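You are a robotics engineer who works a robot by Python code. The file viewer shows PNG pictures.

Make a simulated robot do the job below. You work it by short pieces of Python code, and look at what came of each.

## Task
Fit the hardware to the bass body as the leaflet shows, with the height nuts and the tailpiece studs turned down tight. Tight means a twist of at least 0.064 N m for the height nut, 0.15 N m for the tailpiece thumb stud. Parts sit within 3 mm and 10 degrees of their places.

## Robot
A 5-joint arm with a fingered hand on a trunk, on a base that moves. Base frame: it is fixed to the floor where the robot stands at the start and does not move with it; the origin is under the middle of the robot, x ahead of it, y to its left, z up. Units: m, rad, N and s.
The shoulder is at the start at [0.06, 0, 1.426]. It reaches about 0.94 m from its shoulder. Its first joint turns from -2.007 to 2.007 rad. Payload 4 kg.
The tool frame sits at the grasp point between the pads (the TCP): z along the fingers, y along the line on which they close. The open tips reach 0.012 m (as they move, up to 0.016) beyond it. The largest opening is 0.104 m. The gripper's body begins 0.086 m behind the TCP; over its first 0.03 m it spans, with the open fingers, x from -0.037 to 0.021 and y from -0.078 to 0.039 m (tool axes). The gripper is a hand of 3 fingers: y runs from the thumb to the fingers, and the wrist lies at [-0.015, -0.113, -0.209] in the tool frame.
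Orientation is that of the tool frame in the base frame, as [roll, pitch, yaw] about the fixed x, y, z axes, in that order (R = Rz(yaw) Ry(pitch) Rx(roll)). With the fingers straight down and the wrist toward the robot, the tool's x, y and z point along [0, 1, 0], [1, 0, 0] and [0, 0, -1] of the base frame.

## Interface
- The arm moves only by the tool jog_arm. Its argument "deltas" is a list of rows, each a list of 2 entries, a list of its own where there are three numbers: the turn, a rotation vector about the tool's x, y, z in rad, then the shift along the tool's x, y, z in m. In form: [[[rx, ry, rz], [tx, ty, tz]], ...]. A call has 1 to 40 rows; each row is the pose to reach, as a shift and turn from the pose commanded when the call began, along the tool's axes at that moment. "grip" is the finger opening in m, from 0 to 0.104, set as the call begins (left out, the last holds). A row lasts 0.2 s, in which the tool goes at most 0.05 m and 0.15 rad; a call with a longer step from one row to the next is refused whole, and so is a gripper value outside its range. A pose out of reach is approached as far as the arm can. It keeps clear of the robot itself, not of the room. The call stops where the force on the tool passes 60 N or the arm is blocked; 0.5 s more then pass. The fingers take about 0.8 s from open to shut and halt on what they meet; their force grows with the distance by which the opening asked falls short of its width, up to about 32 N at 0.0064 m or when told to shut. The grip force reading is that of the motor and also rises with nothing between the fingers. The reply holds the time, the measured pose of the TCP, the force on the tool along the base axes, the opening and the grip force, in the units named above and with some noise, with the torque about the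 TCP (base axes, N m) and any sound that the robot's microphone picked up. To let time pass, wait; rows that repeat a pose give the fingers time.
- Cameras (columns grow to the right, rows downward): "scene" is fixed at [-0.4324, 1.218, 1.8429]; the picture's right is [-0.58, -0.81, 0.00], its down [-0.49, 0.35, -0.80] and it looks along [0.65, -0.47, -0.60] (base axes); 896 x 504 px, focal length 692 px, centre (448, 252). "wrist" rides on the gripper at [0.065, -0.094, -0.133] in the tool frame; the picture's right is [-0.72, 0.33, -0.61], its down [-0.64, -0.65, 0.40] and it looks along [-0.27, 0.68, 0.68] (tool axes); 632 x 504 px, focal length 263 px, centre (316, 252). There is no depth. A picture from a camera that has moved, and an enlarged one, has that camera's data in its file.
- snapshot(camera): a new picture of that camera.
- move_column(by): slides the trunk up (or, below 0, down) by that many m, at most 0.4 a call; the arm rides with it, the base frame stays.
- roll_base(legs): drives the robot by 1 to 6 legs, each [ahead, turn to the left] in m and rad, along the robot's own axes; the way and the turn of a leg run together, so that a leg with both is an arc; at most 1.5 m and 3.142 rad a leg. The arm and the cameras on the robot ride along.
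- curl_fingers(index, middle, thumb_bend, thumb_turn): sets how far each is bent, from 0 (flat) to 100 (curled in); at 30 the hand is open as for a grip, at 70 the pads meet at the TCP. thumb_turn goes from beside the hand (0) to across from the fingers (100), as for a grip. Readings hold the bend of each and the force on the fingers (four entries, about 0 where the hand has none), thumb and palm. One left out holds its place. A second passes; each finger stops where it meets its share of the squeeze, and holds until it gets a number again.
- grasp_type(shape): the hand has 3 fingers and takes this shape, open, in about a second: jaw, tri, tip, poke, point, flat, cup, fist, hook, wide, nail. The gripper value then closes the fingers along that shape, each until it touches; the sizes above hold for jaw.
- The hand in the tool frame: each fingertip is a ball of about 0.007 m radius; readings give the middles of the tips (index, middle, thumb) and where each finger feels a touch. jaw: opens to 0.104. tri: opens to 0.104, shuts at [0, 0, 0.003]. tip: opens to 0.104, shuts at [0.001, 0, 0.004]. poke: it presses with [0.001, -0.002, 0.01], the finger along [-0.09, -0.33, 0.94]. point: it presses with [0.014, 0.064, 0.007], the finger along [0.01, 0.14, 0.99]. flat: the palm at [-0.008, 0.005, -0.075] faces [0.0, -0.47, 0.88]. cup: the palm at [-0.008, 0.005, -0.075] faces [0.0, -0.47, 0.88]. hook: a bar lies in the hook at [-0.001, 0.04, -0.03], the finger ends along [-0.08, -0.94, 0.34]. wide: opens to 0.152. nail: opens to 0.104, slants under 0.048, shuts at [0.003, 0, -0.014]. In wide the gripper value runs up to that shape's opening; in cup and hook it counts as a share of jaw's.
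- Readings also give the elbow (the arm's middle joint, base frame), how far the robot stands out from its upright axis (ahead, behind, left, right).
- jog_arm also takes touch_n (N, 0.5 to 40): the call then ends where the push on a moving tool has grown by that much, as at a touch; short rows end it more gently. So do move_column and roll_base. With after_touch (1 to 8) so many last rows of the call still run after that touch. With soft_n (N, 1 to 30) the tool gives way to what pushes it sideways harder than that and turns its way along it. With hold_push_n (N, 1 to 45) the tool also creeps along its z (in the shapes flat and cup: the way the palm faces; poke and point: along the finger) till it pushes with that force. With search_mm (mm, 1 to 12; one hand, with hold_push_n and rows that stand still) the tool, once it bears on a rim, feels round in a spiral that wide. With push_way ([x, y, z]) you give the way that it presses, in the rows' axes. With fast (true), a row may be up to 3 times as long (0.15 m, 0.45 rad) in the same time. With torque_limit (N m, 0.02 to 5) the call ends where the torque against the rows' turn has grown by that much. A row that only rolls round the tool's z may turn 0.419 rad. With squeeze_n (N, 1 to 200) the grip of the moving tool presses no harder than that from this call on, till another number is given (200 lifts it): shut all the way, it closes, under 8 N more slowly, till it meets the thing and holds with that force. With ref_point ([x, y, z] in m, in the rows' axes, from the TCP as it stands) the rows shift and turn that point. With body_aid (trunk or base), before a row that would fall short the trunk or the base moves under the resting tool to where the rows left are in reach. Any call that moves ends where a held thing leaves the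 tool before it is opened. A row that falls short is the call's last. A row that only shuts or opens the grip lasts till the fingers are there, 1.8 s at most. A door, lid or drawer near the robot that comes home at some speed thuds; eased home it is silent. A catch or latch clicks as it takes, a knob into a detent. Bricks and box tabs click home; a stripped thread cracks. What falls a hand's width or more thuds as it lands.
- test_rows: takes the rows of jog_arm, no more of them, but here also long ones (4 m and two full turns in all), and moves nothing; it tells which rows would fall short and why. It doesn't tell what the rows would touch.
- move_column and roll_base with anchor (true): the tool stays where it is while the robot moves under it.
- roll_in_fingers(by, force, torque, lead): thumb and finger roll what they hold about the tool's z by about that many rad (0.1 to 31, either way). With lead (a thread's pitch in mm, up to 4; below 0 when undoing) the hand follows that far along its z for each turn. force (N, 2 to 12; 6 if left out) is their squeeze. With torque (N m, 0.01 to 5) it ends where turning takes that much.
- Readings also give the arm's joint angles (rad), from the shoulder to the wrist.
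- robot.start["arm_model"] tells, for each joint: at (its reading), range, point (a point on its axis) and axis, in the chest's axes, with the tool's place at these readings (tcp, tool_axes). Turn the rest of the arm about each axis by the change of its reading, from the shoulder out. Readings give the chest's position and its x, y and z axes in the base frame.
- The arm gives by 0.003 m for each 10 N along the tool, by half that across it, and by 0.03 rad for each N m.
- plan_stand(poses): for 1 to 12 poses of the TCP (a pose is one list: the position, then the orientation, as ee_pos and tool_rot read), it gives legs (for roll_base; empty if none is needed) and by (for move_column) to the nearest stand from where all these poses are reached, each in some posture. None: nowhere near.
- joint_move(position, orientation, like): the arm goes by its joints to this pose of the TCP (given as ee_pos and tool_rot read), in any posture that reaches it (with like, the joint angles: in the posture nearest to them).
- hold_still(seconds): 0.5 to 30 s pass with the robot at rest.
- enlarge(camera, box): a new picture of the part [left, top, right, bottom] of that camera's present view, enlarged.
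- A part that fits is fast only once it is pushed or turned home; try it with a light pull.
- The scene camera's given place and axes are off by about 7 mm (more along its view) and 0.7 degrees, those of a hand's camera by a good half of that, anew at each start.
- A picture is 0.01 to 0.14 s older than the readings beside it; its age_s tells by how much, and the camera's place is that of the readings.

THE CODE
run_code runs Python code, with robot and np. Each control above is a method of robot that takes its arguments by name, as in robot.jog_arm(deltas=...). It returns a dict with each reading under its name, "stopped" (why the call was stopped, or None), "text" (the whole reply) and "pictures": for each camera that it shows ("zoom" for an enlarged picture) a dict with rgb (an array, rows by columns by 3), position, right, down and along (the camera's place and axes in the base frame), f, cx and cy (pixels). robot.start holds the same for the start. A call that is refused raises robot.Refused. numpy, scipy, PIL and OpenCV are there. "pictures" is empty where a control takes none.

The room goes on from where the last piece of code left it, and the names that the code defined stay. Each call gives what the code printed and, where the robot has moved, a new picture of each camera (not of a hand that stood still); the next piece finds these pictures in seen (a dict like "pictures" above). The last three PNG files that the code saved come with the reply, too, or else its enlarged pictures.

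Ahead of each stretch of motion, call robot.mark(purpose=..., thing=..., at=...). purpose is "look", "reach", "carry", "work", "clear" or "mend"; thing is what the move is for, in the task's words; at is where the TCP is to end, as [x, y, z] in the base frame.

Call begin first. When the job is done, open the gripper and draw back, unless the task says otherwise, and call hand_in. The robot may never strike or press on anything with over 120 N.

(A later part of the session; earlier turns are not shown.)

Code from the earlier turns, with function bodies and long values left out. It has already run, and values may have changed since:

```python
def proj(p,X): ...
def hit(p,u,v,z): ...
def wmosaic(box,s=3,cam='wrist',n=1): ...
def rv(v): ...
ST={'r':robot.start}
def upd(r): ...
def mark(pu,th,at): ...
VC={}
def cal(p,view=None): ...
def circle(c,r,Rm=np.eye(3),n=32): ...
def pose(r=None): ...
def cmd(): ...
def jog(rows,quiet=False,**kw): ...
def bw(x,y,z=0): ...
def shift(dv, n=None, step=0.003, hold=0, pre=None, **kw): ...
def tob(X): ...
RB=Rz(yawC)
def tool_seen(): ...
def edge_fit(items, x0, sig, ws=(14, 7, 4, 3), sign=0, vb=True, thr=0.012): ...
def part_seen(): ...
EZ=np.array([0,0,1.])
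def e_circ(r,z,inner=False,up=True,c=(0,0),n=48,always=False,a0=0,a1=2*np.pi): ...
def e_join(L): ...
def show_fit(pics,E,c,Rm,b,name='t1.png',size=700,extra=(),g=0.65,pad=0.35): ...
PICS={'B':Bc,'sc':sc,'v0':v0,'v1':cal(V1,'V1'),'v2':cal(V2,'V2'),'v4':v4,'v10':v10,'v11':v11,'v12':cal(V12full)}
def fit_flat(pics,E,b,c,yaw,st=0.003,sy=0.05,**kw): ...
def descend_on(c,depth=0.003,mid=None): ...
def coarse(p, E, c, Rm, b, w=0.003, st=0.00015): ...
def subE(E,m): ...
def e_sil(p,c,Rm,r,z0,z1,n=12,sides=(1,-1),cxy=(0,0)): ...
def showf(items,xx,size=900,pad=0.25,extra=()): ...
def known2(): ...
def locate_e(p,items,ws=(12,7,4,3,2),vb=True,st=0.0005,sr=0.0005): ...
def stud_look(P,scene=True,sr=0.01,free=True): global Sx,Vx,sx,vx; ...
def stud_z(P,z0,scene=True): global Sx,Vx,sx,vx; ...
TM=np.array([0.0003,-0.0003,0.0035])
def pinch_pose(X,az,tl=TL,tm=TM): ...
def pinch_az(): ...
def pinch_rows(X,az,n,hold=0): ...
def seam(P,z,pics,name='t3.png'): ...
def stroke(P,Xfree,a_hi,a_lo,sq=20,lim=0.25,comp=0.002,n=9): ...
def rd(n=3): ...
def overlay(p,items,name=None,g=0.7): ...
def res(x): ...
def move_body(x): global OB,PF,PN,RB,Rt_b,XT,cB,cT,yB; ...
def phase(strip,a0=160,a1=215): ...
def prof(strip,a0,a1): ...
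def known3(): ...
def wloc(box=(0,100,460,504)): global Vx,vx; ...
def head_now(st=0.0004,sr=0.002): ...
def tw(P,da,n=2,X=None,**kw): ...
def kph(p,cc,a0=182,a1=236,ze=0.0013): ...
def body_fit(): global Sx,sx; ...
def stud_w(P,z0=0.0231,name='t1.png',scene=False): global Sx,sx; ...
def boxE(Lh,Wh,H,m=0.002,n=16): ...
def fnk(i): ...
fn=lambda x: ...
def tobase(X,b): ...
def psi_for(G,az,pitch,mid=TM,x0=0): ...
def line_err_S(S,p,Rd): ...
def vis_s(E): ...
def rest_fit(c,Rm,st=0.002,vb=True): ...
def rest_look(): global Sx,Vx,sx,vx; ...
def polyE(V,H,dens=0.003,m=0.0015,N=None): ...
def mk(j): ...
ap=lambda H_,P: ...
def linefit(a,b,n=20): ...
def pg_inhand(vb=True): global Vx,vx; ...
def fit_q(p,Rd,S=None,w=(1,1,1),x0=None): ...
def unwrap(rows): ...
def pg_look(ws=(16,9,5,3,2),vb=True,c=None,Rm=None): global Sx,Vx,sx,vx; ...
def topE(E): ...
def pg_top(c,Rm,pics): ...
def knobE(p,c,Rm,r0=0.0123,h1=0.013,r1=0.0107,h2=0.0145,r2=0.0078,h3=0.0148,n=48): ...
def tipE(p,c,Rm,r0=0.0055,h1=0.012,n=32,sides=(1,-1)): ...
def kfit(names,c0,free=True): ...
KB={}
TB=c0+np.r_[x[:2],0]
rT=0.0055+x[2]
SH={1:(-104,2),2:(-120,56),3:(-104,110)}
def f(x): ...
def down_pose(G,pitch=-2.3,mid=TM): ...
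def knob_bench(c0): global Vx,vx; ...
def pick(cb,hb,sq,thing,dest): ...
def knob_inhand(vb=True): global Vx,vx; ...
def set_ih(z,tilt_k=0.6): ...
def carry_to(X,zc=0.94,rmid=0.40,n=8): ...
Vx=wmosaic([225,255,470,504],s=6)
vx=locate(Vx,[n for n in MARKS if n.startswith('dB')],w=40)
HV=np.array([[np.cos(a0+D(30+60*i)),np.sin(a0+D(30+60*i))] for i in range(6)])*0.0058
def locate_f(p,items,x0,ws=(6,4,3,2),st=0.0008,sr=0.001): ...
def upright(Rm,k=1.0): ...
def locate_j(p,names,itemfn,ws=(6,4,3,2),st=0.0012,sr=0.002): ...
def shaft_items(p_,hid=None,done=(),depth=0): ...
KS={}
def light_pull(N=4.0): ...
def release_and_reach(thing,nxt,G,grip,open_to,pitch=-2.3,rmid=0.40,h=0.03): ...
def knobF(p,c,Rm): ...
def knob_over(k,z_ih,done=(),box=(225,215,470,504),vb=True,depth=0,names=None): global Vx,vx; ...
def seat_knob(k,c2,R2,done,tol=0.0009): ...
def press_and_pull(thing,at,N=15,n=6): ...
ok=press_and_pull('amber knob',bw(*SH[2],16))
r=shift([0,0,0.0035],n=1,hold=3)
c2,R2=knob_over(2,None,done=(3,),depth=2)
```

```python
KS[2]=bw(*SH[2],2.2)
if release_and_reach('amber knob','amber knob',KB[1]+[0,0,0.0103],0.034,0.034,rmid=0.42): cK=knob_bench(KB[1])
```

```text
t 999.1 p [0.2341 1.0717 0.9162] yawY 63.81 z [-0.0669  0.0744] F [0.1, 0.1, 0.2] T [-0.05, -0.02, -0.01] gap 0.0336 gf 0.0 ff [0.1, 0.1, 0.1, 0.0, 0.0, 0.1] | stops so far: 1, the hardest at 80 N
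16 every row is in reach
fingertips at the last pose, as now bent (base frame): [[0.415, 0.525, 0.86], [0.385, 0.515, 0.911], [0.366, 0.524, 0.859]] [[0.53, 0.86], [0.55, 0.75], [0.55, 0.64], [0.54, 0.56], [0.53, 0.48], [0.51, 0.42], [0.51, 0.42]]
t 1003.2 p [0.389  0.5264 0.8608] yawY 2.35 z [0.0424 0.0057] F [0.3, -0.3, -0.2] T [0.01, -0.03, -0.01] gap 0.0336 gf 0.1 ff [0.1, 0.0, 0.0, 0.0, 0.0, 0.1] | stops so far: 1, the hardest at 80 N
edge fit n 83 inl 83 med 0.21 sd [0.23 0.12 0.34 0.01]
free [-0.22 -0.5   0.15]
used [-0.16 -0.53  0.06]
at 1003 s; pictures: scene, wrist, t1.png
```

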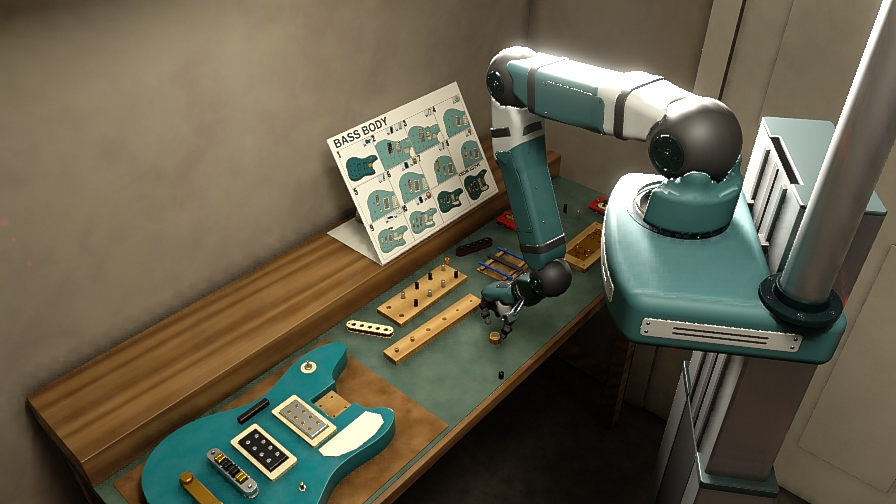

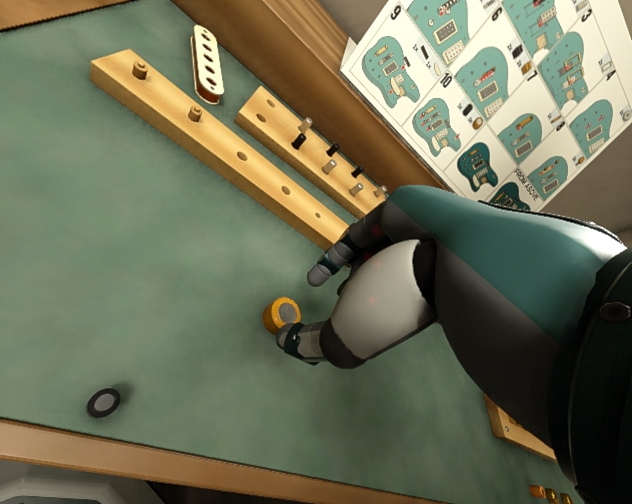

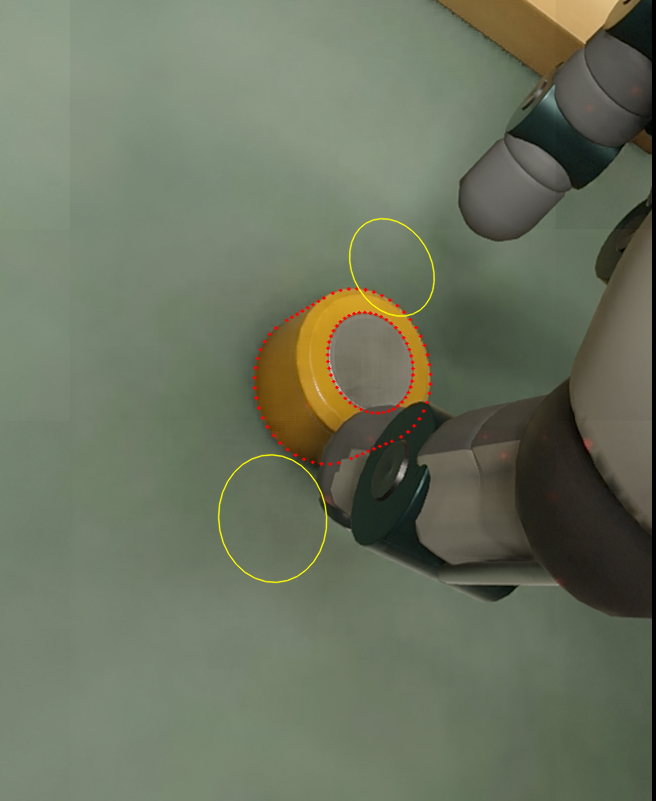

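```python
if pick(cK+pose()[1][:,0]*0.0005,0.0100,11,'amber knob',bw(*SH[1],15)):
    c1,R1=knob_inhand(vb=False);zi=ST['ih'][0][2]+0.0005;set_ih(zi)
    if carry_to(bw(*SH[1],14+7),rmid=0.41,n=5):
        c2,R2=knob_over(1,None,done=(2,3),box=(215,180,470,504))
```

```text
descend [  1.43  -0.74 -27.67]
t 1004.6 p [0.3917 0.5244 0.8349] yawY 2.25 z [0.0396 0.0016] F [0.0, 1.0, -0.7] T [0.01, 0.03, 0.02] gap 0.0336 gf 0.1 ff [0.1, 0.0, 0.1, 0.0, 0.1, 0.1] | stops so far: 1, the hardest at 80 N
  ball mid error (tool axes) [-1.1   0.9  -2.44] None
t 1006.5 p [0.3917 0.5243 0.835 ] yawY 2.25 z [0.0396 0.0016] F [-0.1, -0.5, 0.1] T [-0.01, -0.01, 0.03] gap 0.0202 gf 11.2 ff [10.1, 0.0, 0.1, 0.0, 10.3, 0.0] | mean force: [-0.06, 0.12, 0.27] / touch: [[0.0004, 0.0108, 0.0041], -, [0.0006, -0.014, 0.0029]] / stops so far: 1, the hardest at 80 N
[[-0.0004, 0.0147, 0.0043], [-0.009, -0.0034, -0.0569], [-0.001, -0.0187, 0.0031]] [[0.0004, 0.0108, 0.0041], None, [0.0006, -0.014, 0.0029]]
t 1008.0 p [0.3917 0.524  0.8858] yawY 2.25 z [0.0396 0.0016] F [0.9, -0.8, 0.1] T [0.02, -0.01, 0.02] gap 0.0201 gf 11.1 ff [10.0, 0.0, 0.0, 0.1, 10.1, 0.0] | touch: [[0.0016, 0.0107, 0.0036], -, [0.0011, -0.0138, 0.0029]] / stops so far: 1, the hardest at 80 N
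[[-0.0004, 0.0147, 0.0043], [-0.0096, -0.0027, -0.0581], [-0.001, -0.0187, 0.0031]] [[0.0016, 0.0107, 0.0036], None, [0.0011, -0.0138, 0.0029]]
edge fit n 68 inl 59 med 0.44 sd [ 0.25  0.12  0.28  6.25  6.94 30.08]
in hand (seen) mm [ 1.88 -1.12 14.61] [2.29 0.79 2.13] lag mm [-1.67 -1.44  0.84]
tilt deg (tool x,y) [-0.8518 -0.0921] centre at pads [ 1.74 -0.71  4.32]
in hand [ 1.67 -0.8  15.11] [-0.4864  2.3107]
aim [0.2608 1.0237 0.9005] [-2.314  -0.7678] res 3.927182923074721e-10
16 every row is in reach
fingertips at the last pose, as now bent (base frame): [[0.267, 1.038, 0.897], [0.266, 1.015, 0.958], [0.253, 1.006, 0.897]] [[0.51, 0.41], [0.53, 0.49], [0.54, 0.58], [0.55, 0.68], [0.54, 0.8], [0.5, 0.93], [0.5, 0.93]]
t 1011.7 p [0.2601 1.0252 0.8981] yawY 67.35 z [0.0212 0.0351] F [-0.2, -0.4, 0.7] T [0.02, -0.02, 0.01] gap 0.0201 gf 10.7 ff [9.6, 0.1, 0.0, 0.0, 9.7, 0.0] | touch: [[0.0002, 0.0108, 0.0045], -, [0.001, -0.0143, 0.0034]] / stops so far: 1, the hardest at 80 N
[[-0.0004, 0.0147, 0.0043], [-0.0096, -0.0027, -0.0581], [-0.001, -0.0187, 0.0031]] [[0.0002, 0.0108, 0.0045], None, [0.001, -0.0143, 0.0034]]
  locate [ 1.03  0.8   1.36 -2.28 -0.66 -2.15] n 187 inl 157 med 0.56 marks 8 1.3
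by hand [0.52 1.07 5.8 ]
edge fit n 81 inl 78 med 0.19 sd [ 0.17  0.16  0.23  5.65  3.41 40.32]
in hand (seen) mm [ 2.16 -1.11 14.09] [0.63 0.23 0.12] lag mm [ 0.53  1.08 -1.2 ]
free fit [-0.09  1.09  6.8 ]
in hand [ 2.03 -0.92 14.39] [-0.2281  0.6298]
knob bottom from shaft top [0.14 1.17 6.51] tilt [-1.18 -1.1 ] touch mid [ 0.6  -1.75  3.95]
at 1012 s; pictures: scene, wrist, t1.png
```

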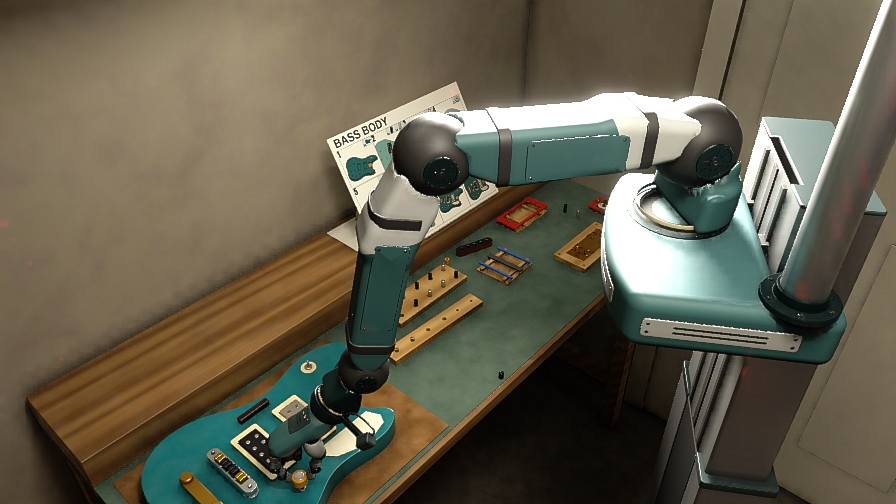

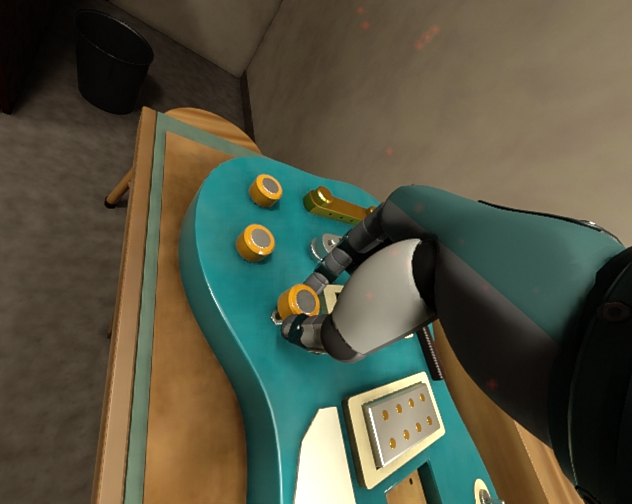

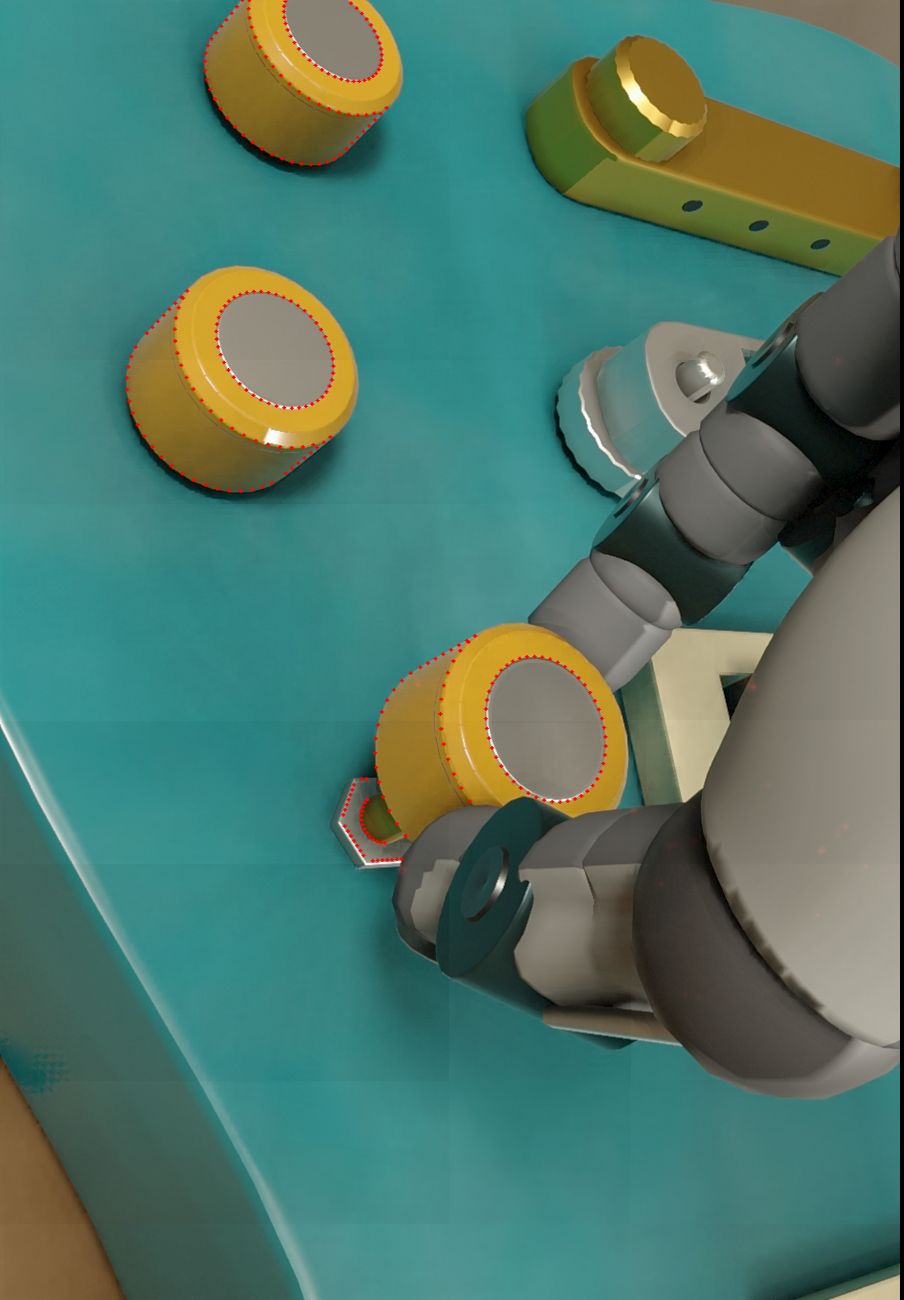

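```python
c2,R2,ok=seat_knob(1,c2,R2,(2,3));print(ok)
def press_and_pull(thing,at,N=15,n=6):
    mark('work',thing,at)
    p0,Rc=cmd();r=jog([[[0,0,0],[0,0,0]]]*n,hold_push_n=N,push_way=(Rc.T@-EZ).tolist());print(r.get('touch'))
    if 'snap' not in r['text'] or r['stopped']: return False
    lag=(tool_seen()[0]-cmd()[0])[2];print('lag',lag)
    r=shift([0,0,max(lag,0.0004*r['contact_force'][2])+0.0046],n=4,hold=3);print('pull',r.get('mean force'),r.get('touch'));return True
if ok:
    ok=press_and_pull('amber knob',bw(*SH[1],16));print(ok)
    c2,R2=knob_over(1,None,done=(2,3),depth=2,box=(215,180,470,504))
```

```text
t 1012.9 p [0.261  1.0241 0.8944] yawY 67.36 z [0.0239 0.034 ] F [-0.5, 0.3, 0.2] T [0.0, 0.02, -0.02] gap 0.0202 gf 11.1 ff [9.9, 0.0, 0.0, 0.1, 10.0, 0.0] | touch: [[0.0012, 0.0111, 0.0043], -, [0.0009, -0.0124, 0.0026]] / stops so far: 1, the hardest at 80 N
  locate [ 0.92  1.03 -1.28 -0.58 -0.42 -0.37] n 90 inl 69 med 0.51 marks 8 1.5
by hand [-0.43 -1.4   1.67]
edge fit n 81 inl 78 med 0.23 sd [ 0.16  0.16  0.22  5.5   3.53 40.  ]
in hand (seen) mm [ 2.19 -1.14 14.04] [0.59 0.26 0.03] lag mm [ 0.03 -0.52 -0.73]
free fit [-0.7  -1.49  2.  ]
in hand [ 2.06 -0.95 14.34] [-0.264   0.5856]
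knob bottom from shaft top [-0.48 -1.41  1.71] tilt [-1.35 -1.26] touch mid [ 1.05 -0.65  3.45]
False
at 1013 s; pictures: scene, wrist, t1.png
```

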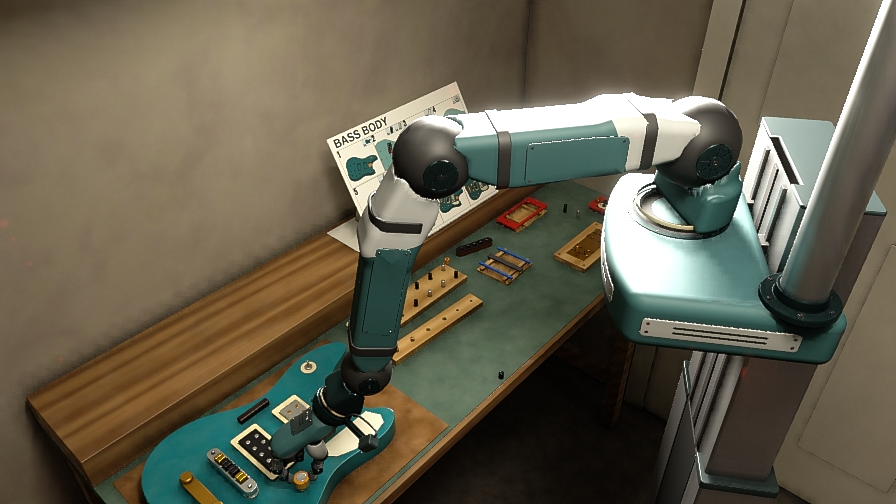

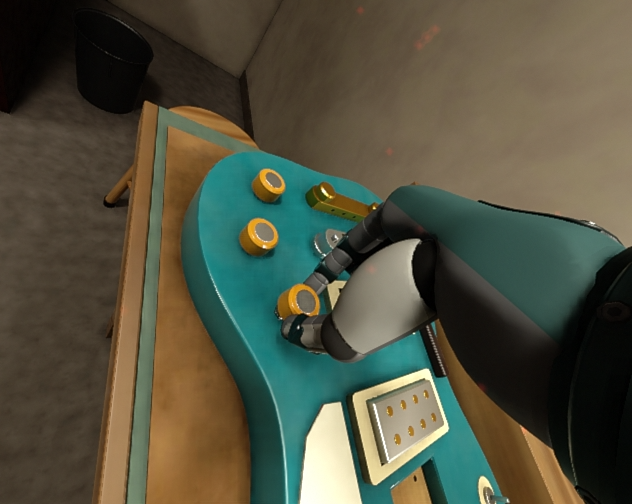

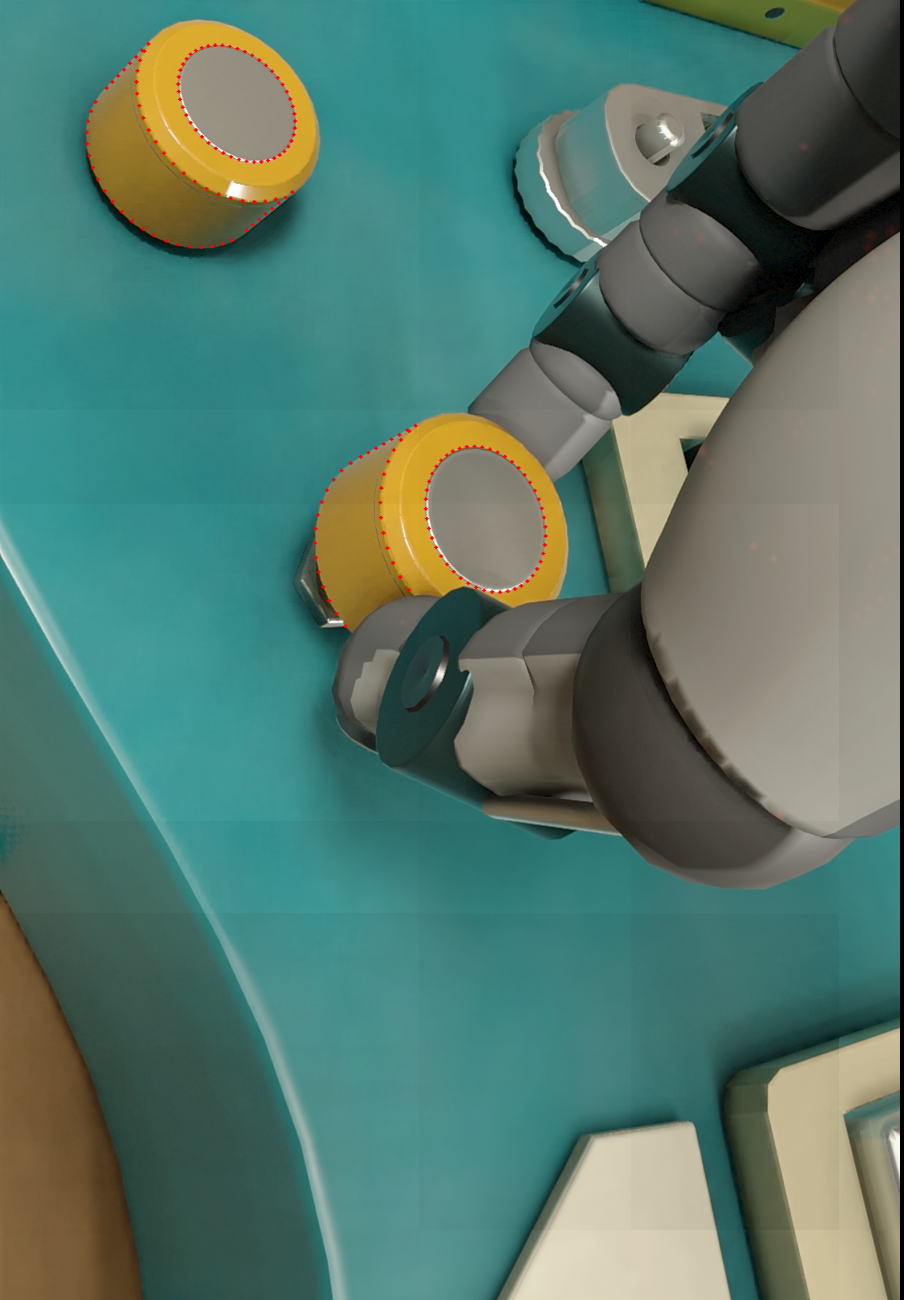

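```python
c2,R2,ok=seat_knob(1,c2,R2,(2,3),tol=0.002);print(ok)
if ok:
    ok=press_and_pull('amber knob',bw(*SH[1],16));print(ok)
    c2,R2=knob_over(1,None,done=(2,3),depth=2,box=(215,180,470,504))
```

```text
t 1014.7 p [0.2604 1.0241 0.8924] yawY 67.36 z [0.0239 0.034 ] F [-0.7, -1.0, 0.9] T [-0.01, 0.02, 0.0] gap 0.0210 gf 11.0 ff [10.2, 0.0, 0.0, 0.0, 11.2, 0.0] STOPPED: stopped in row 6: the force on the tool changed by as much as was asked; the commanded pose now lies on the row's line, as far along as the tool got | touch: [[0.0009, 0.0114, 0.0035], -, [0.0013, -0.0112, 0.0028]] / stops so far: 1, the hardest at 80 N / stopped in row 6: the force on the tool changed by as much as was asked; the commanded pose now lies on the row's line, as far along as the tool got
[[0.0009, 0.0114, 0.0035], None, [0.0013, -0.0112, 0.0028]]
  locate [ 0.43  0.52 -0.44 -0.78 -0.15  0.63] n 92 inl 79 med 0.45 marks 8 1.1
by hand [-0.6  -0.55 -1.27]
edge fit n 82 inl 82 med 0.27 sd [ 0.16  0.15  0.23  5.09  3.46 40.02]
in hand (seen) mm [ 2.29 -0.36 13.36] [2.78 1.64 0.06] lag mm [-0.29 -0.45  0.48]
free fit [-0.45  0.03 -0.27]
in hand [ 2.16 -0.17 13.66] [-1.6395  2.7771]
knob bottom from shaft top [-0.23  0.11 -0.56] tilt [ 1.16 -0.26] touch mid [1.1  0.1  3.15]
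False
at 1015 s; pictures: scene, wrist, t1.png
```

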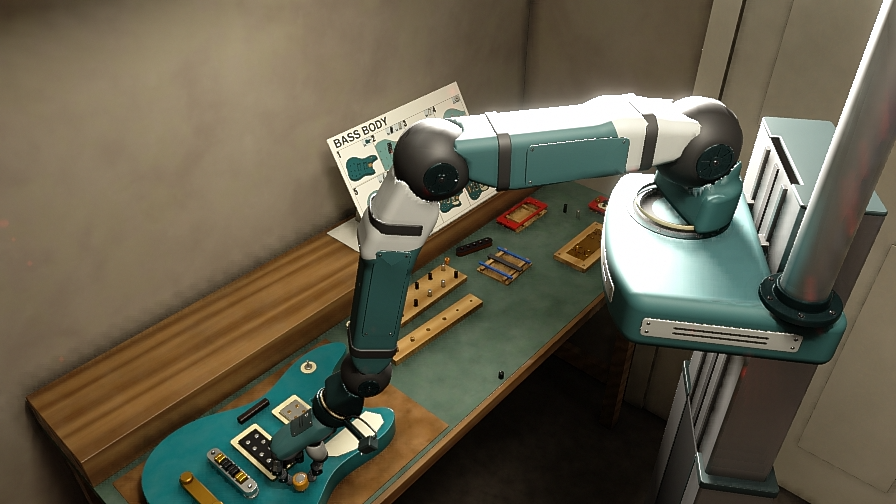

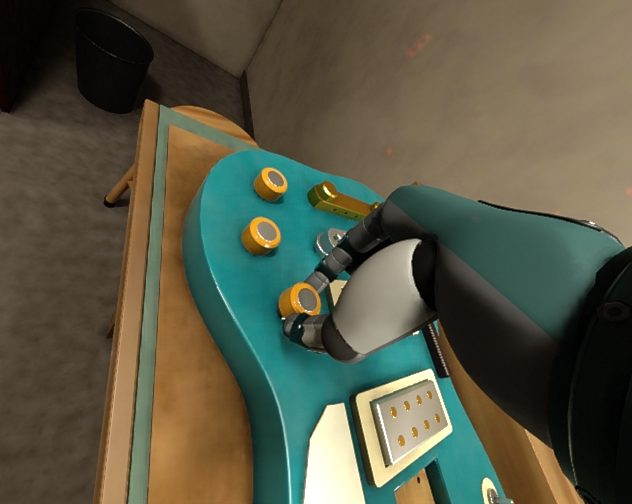

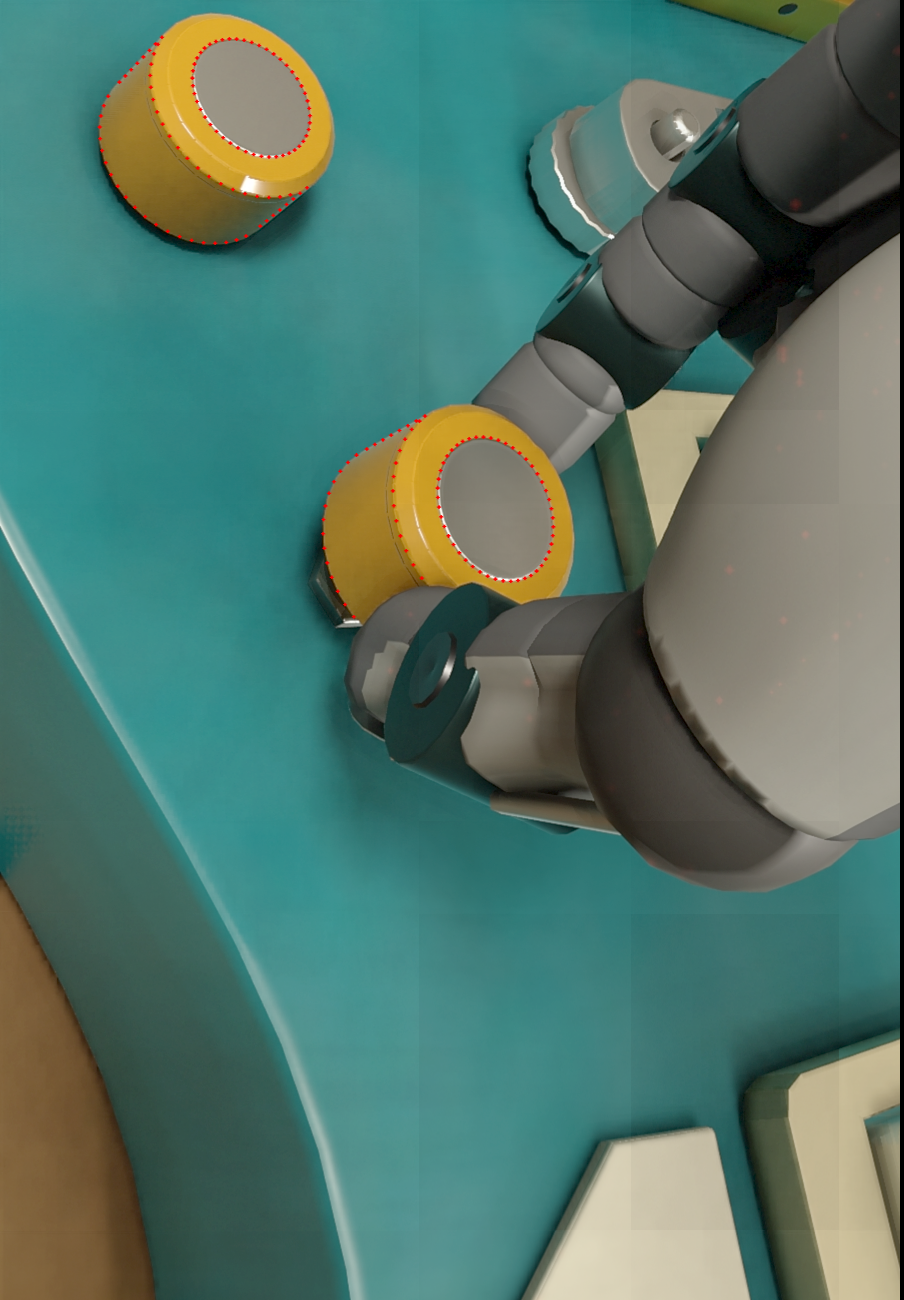

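```python
Sx=wmosaic([260,440,345,504],s=6,cam='scene',n=4);sx=cal(Sx);X=bw(*SH[1],14)
pp,RR_=tool_seen();c,Rm=part_seen()
E=knobF(vx,c,Rm);Pt=(E[0]@Rm.T)@RR_;Ew=subE(E,~((Pt[:,0]<0.003)&(Pt[:,1]<0.002)&(E[0][:,2]<0.014)));Es=knobF(sx,c,Rm)
items=[(vx,lambda x:(Ew,c+x[:3],rv(x[3:])@Rm,0.0001)),(sx,lambda x:(Es,c+x[:3],rv(x[3:])@Rm,0.0001))]
x=edge_fit(items,np.zeros(6),np.r_[[0.001]*3,[0.04]*3],ws=(6,4,3,2));c3,R3=c+x[:3],rv(x[3:])@Rm
print(np.round(RB.T@(c3-X)*1000,2),np.degrees(RB.T@R3[:,2])[:2]);showf(items,x,size=800,pad=0.4,extra=[np.array([bw(*SH[1],2)+RB@np.r_[v,0] for v in list(HV)+[HV[0]]])])
for k in('sk','sc','S13'):
    if k in PICS:
        u,v=proj(PICS[k],X);print(k,u,v,PICS[k]['rgb'].shape)
r=upd(robot.hold_still(seconds=0.5));print(RB.T@np.array(r['mean force']),r['finger forces'])
```

```text
edge fit n 181 inl 174 med 0.38 sd [ 0.08  0.08  0.09  4.51  3.55 40.  ]
[-0.02  0.3  -0.79] [ 1.1055 -0.6595]
sk -831.9127797501519 1612.1058725560613 (1110, 1560, 3)
sc 1208.0872202498579 2002.1058725560565 (2124, 4200, 3)
S13 572.0872202498492 166.10587255606174 (288, 762, 3)
[-0.5997 -0.7231  1.38  ] [10.2, 0.1, 0.0, 0.1, 11.2, 0.0]
at 1015 s; pictures: scene, wrist, t1.png
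```

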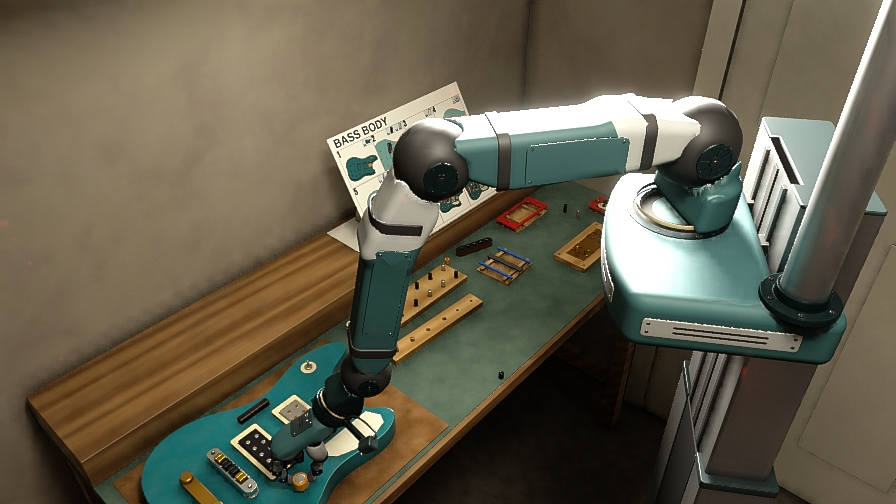

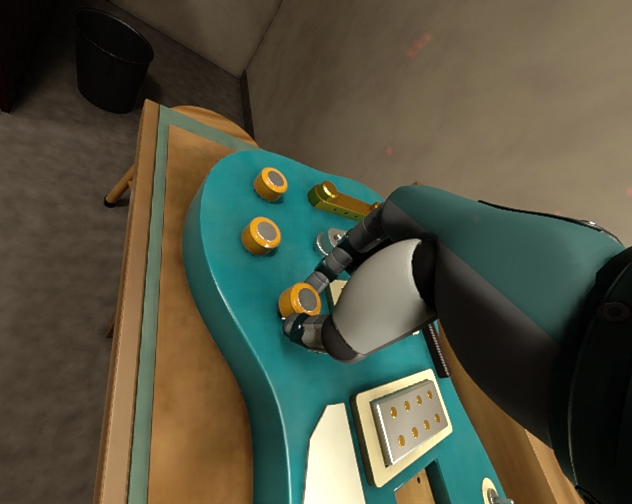

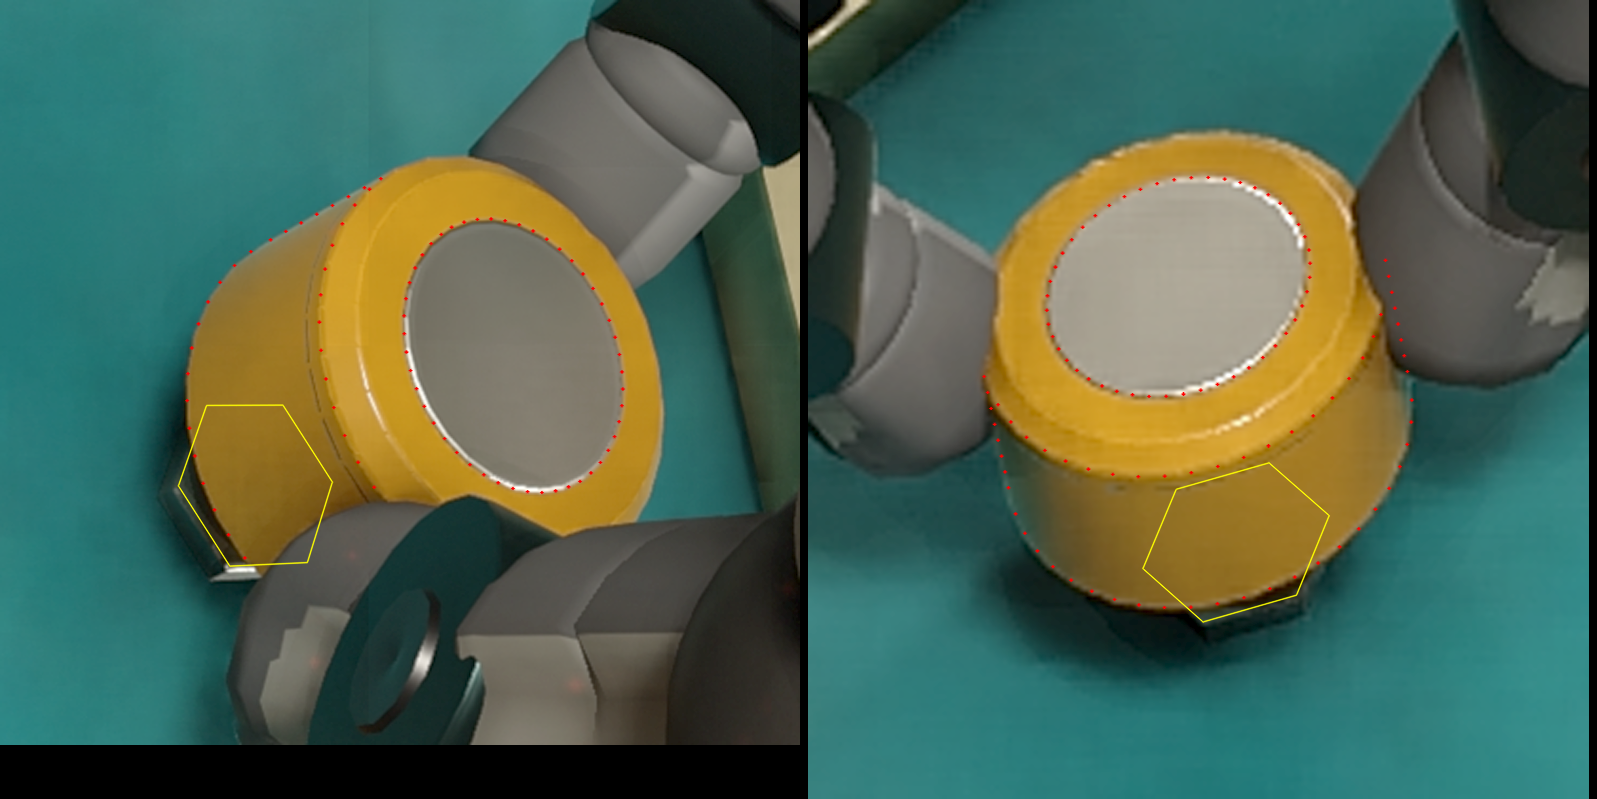

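```python
r=shift([0,0,-0.0105],n=9,pre=RB@np.array([-0.0003,-0.0005,0]),touch_n=6);print(r.get('touch'))
c2,R2=knob_over(1,None,done=(2,3),depth=2,box=(215,180,470,504))
if (c2-bw(*SH[1],14))[2]<-0.006:
    ok=press_and_pull('amber knob',bw(*SH[1],16));print(ok)
    c2,R2=knob_over(1,None,done=(2,3),depth=2,box=(215,180,470,504))
```

```text
t 1017.3 p [0.2602 1.0232 0.8819] yawY 67.35 z [0.0223 0.0379] F [0.5, -1.4, 3.6] T [0.03, -0.01, 0.01] gap 0.0210 gf 10.8 ff [10.3, 0.0, 0.0, 0.1, 10.9, 0.0] | touch: [[0.0008, 0.0116, 0.0041], -, [0.0005, -0.0124, 0.002]] / stops so far: 1, the hardest at 80 N
[[0.0008, 0.0116, 0.0041], None, [0.0005, -0.0124, 0.002]]
  locate [-0.17 -0.95  0.09 -0.89 -0.91 -0.35] n 124 inl 107 med 0.6 marks 8 0.6
by hand [ -0.69  -0.32 -10.  ]
edge fit n 81 inl 81 med 0.24 sd [ 0.16  0.15  0.22  5.01  3.47 41.62]
in hand (seen) mm [ 2.17 -0.25 13.36] [ 2.65  0.79 -0.32] lag mm [-0.47 -0.43  1.53]
free fit [-0.75 -0.38 -9.71]
in hand [ 2.04 -0.06 13.66] [-0.7823  2.6542]
knob bottom from shaft top [ -0.52  -0.3  -10.  ] tilt [0.29 0.01] touch mid [ 0.65 -0.4   3.05]
t 1018.9 p [0.2616 1.0242 0.8781] yawY 67.30 z [0.0241 0.0393] F [0.5, -4.3, 13.3] T [0.01, 0.04, 0.0] gap 0.0204 gf 11.1 ff [10.1, 0.0, 0.0, 0.0, 12.9, 0.0] | mean force: [-0.13, -2.29, 10.86] / touch: [[0.0011, 0.0116, 0.0046], -, [0.0006, -0.0131, 0.0017]] / heard: snap / stops so far: 1, the hardest at 80 N
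[[0.0011, 0.0116, 0.0046], None, [0.0006, -0.0131, 0.0017]]
lag 0.006705916320305039
t 1020.3 p [0.26   1.0235 0.8803] yawY 67.36 z [0.0239 0.034 ] F [0.3, -1.5, -5.6] T [0.01, -0.03, 0.02] gap 0.0190 gf 11.0 ff [8.7, 0.1, 0.0, 0.0, 9.1, 0.0] | mean force: [1.24, -0.22, -5.92] / touch: [[0.0007, 0.0116, 0.003], -, [0.0012, -0.0128, 0.0012]] / stops so far: 1, the hardest at 80 N
pull [1.24, -0.22, -5.92] [[0.0007, 0.0116, 0.003], None, [0.0012, -0.0128, 0.0012]]
True
  locate [-0.12  0.62 -0.4   0.21 -0.35 -1.38] n 127 inl 97 med 0.62 marks 8 1.4
by hand [ -0.26  -0.47 -10.93]
edge fit n 82 inl 82 med 0.26 sd [ 0.17  0.16  0.23  5.    3.33 40.01]
in hand (seen) mm [ 2.57 -0.29 13.42] [ 2.56  0.74 -0.04] lag mm [-0.26 -0.86 -2.43]
free fit [ -0.83  -0.34 -10.7 ]
in hand [ 2.45 -0.1  13.72] [-0.7374  2.5582]
knob bottom from shaft top [ -0.6   -0.26 -10.99] tilt [0.27 0.09] touch mid [ 0.95 -0.6   2.1 ]
at 1020 s; pictures: scene, wrist, t1.png
```

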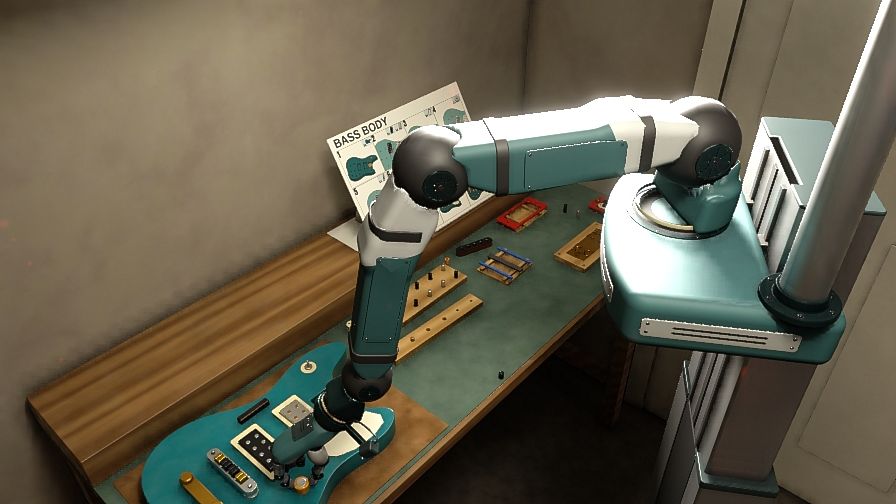

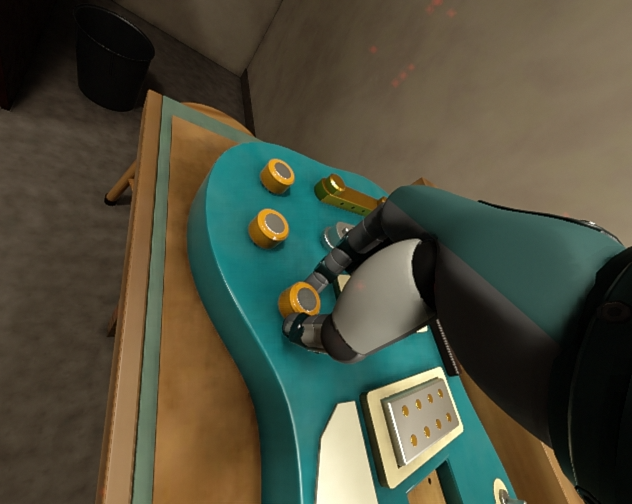

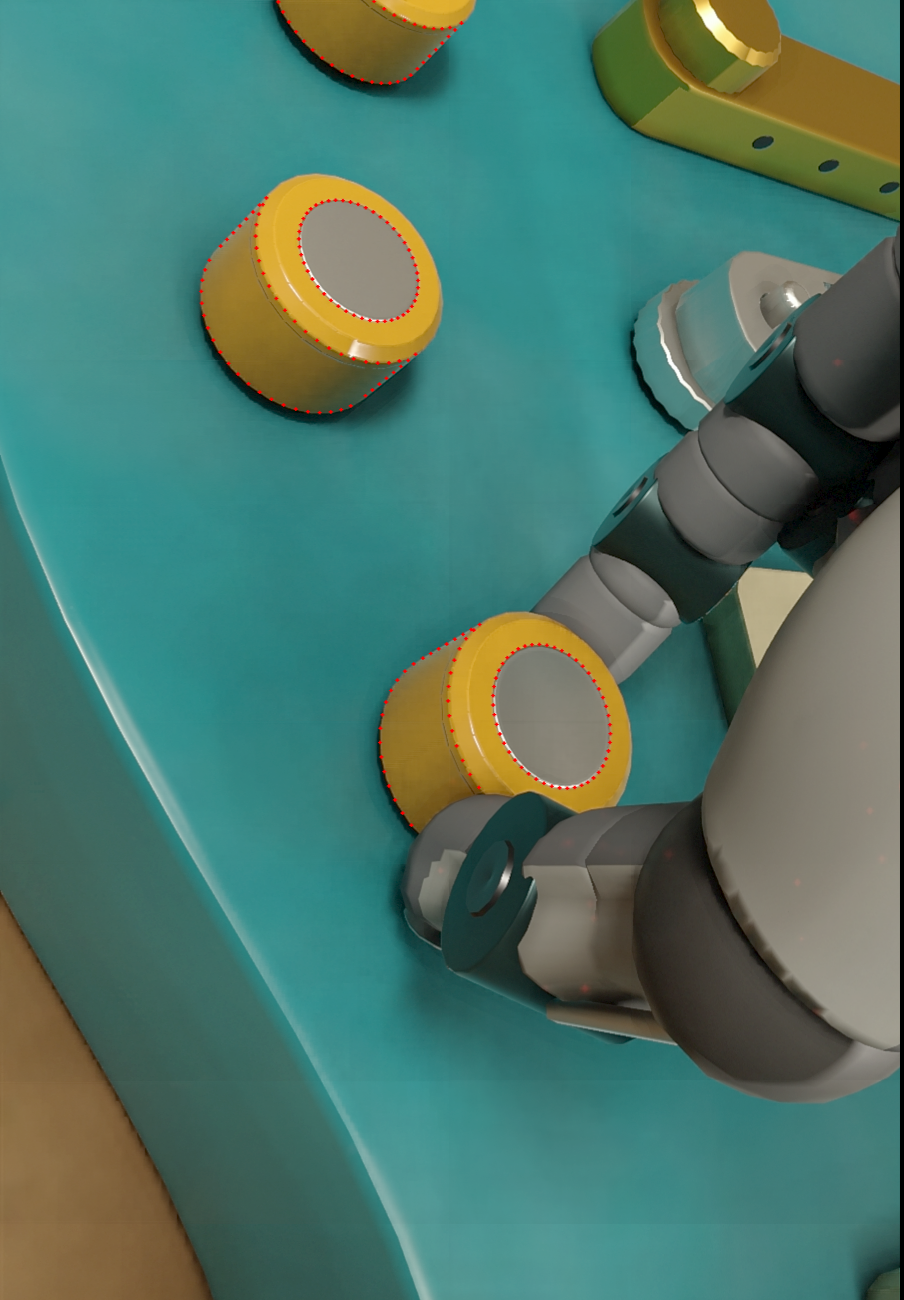

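```python
KS[1]=bw(*SH[1],2.2)
def tipF(p,c,Rm,sides=(1,-1)):
    v=Rm.T@(p['position']-c);a=np.arctan2(v[1],v[0])
    return e_join([e_circ(rT,0,up=False,n=40),e_sil(p,c,Rm,rT,0.001,0.013,n=12,sides=sides),e_circ(rT,0.014,n=40)])
def tip_bench(c0,low=False):
    global Vx,vx
    Vx=wmosaic([235,255,340,360],s=6,n=2);vx=cal(Vx);VC['now']=np.zeros(6);E=tipF(vx,c0,np.eye(3))
    c_=coarse(vx,E,c0,np.eye(3),0.0001,w=0.003);c_,_=fit_flat([vx],E,0.0001,hit(vx,*proj(vx,c_),c0[2]),0,sy=1e-5,ws=(6,4,3,2),sign=1);print('seen',np.round((c_-c0)*1000,2))
    pp,RR_=pose();print('in tool axes',np.round(RR_.T@(c_+[0,0,0.0103]-pp)*1000,2))
    show_fit([vx],E,c_,np.eye(3),0.0001,size=800,pad=1.0);return c_
if release_and_reach('amber knob','switch tip',TB+[0,0,0.0103],0.020,0.034,pitch=-3.2,rmid=0.385): cT_=tip_bench(TB)
```

```text
t 1021.7 p [0.2607 1.0222 0.9189] yawY 67.24 z [0.0246 0.038 ] F [-0.3, -0.1, -0.3] T [0.03, -0.02, 0.01] gap 0.0356 gf 0.0 ff [0.0, 0.1, 0.1, 0.1, 0.0, 0.0] | stops so far: 1, the hardest at 80 N
14 every row is in reach
fingertips at the last pose, as now bent (base frame): [[0.323, 0.586, 0.86], [0.296, 0.569, 0.911], [0.276, 0.573, 0.859]] [[0.52, 0.83], [0.52, 0.74], [0.5, 0.66], [0.48, 0.59], [0.46, 0.54], [0.43, 0.49], [0.43, 0.49]]
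t 1024.9 p [0.3006 0.5799 0.8639] yawY 15.01 z [0.0514 0.019 ] F [0.6, -0.5, 0.4] T [-0.03, -0.03, 0.0] gap 0.0188 gf 0.0 ff [0.0, 0.0, 0.0, 0.0, 0.0, 0.0] | stops so far: 1, the hardest at 80 N
edge fit n 47 inl 44 med 0.33 sd [0.05 0.03 0.01]
seen [-0.27 -1.58  0.  ]
in tool axes [-0.02 -2.14 34.52]
at 1025 s; pictures: scene, wrist, t1.png
```

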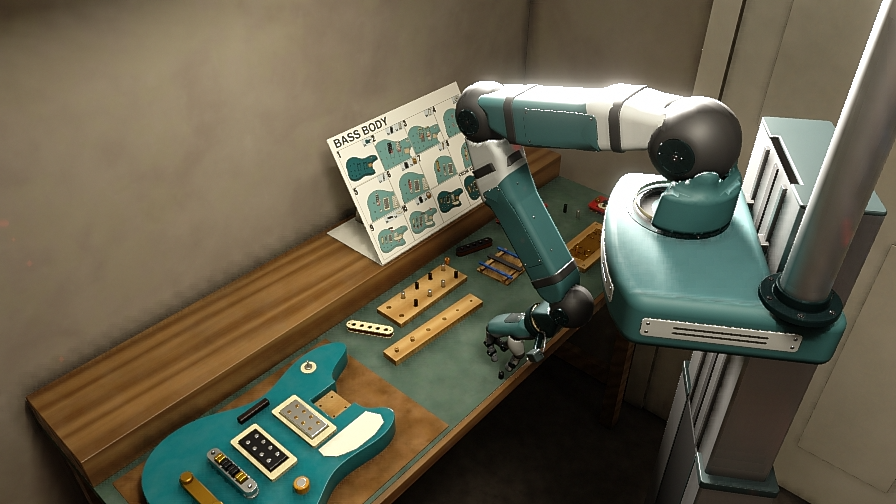

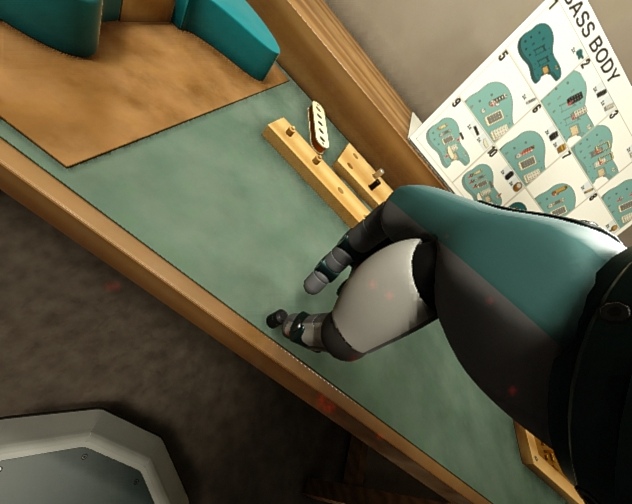

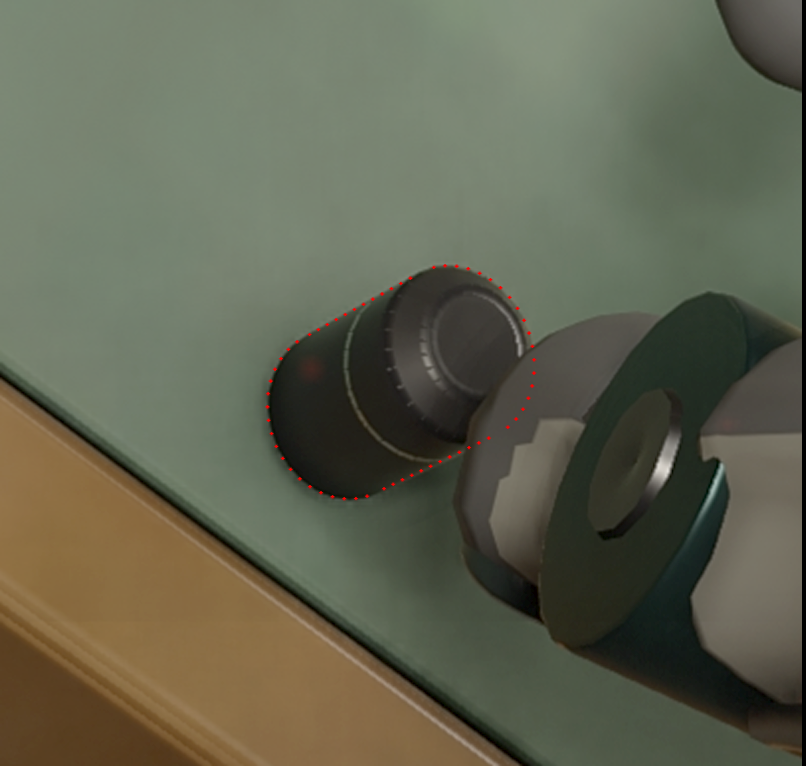

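```python
r=descend_on(cT_+[0,0,0.0105],0.0,TM);print(r['fingertips'],r.get('touch'))
c_=tip_bench(cT_)
Sx=wmosaic([470,345,530,395],s=6,cam='scene',n=3);sx=cal(Sx);pp,RR_=pose()
show_fit([sx],tipF(sx,TB,np.eye(3)),TB,np.eye(3),0.0001,name='t2.png',size=800,pad=1.2,extra=[circle(pp+RR_@np.array(ST['r']['fingertips'][i]),0.007) for i in(0,2)])
```

```text
descend [ -0.09  -0.29 -30.87]
t 1026.2 p [0.3004 0.5794 0.8336] yawY 15.02 z [0.0534 0.0154] F [0.3, -0.3, 0.1] T [0.02, 0.03, 0.0] gap 0.0189 gf 0.0 ff [0.0, 0.0, 0.0, 0.1, 0.3, 0.1] | touch: [-, -, [0.003, -0.0209, 0.0107]] / stops so far: 1, the hardest at 80 N
[[0.0002, 0.0169, 0.0042], [-0.0095, -0.0038, -0.0476], [-0.0004, -0.0176, 0.0029]] [None, None, [0.003, -0.0209, 0.0107]]
edge fit n 44 inl 39 med 0.28 sd [0.05 0.03 0.01]
seen [ 1.36 -0.19  0.  ]
in tool axes [0.19 0.03 4.25]
at 1026 s; pictures: scene, wrist, t1.png, t2.png
```

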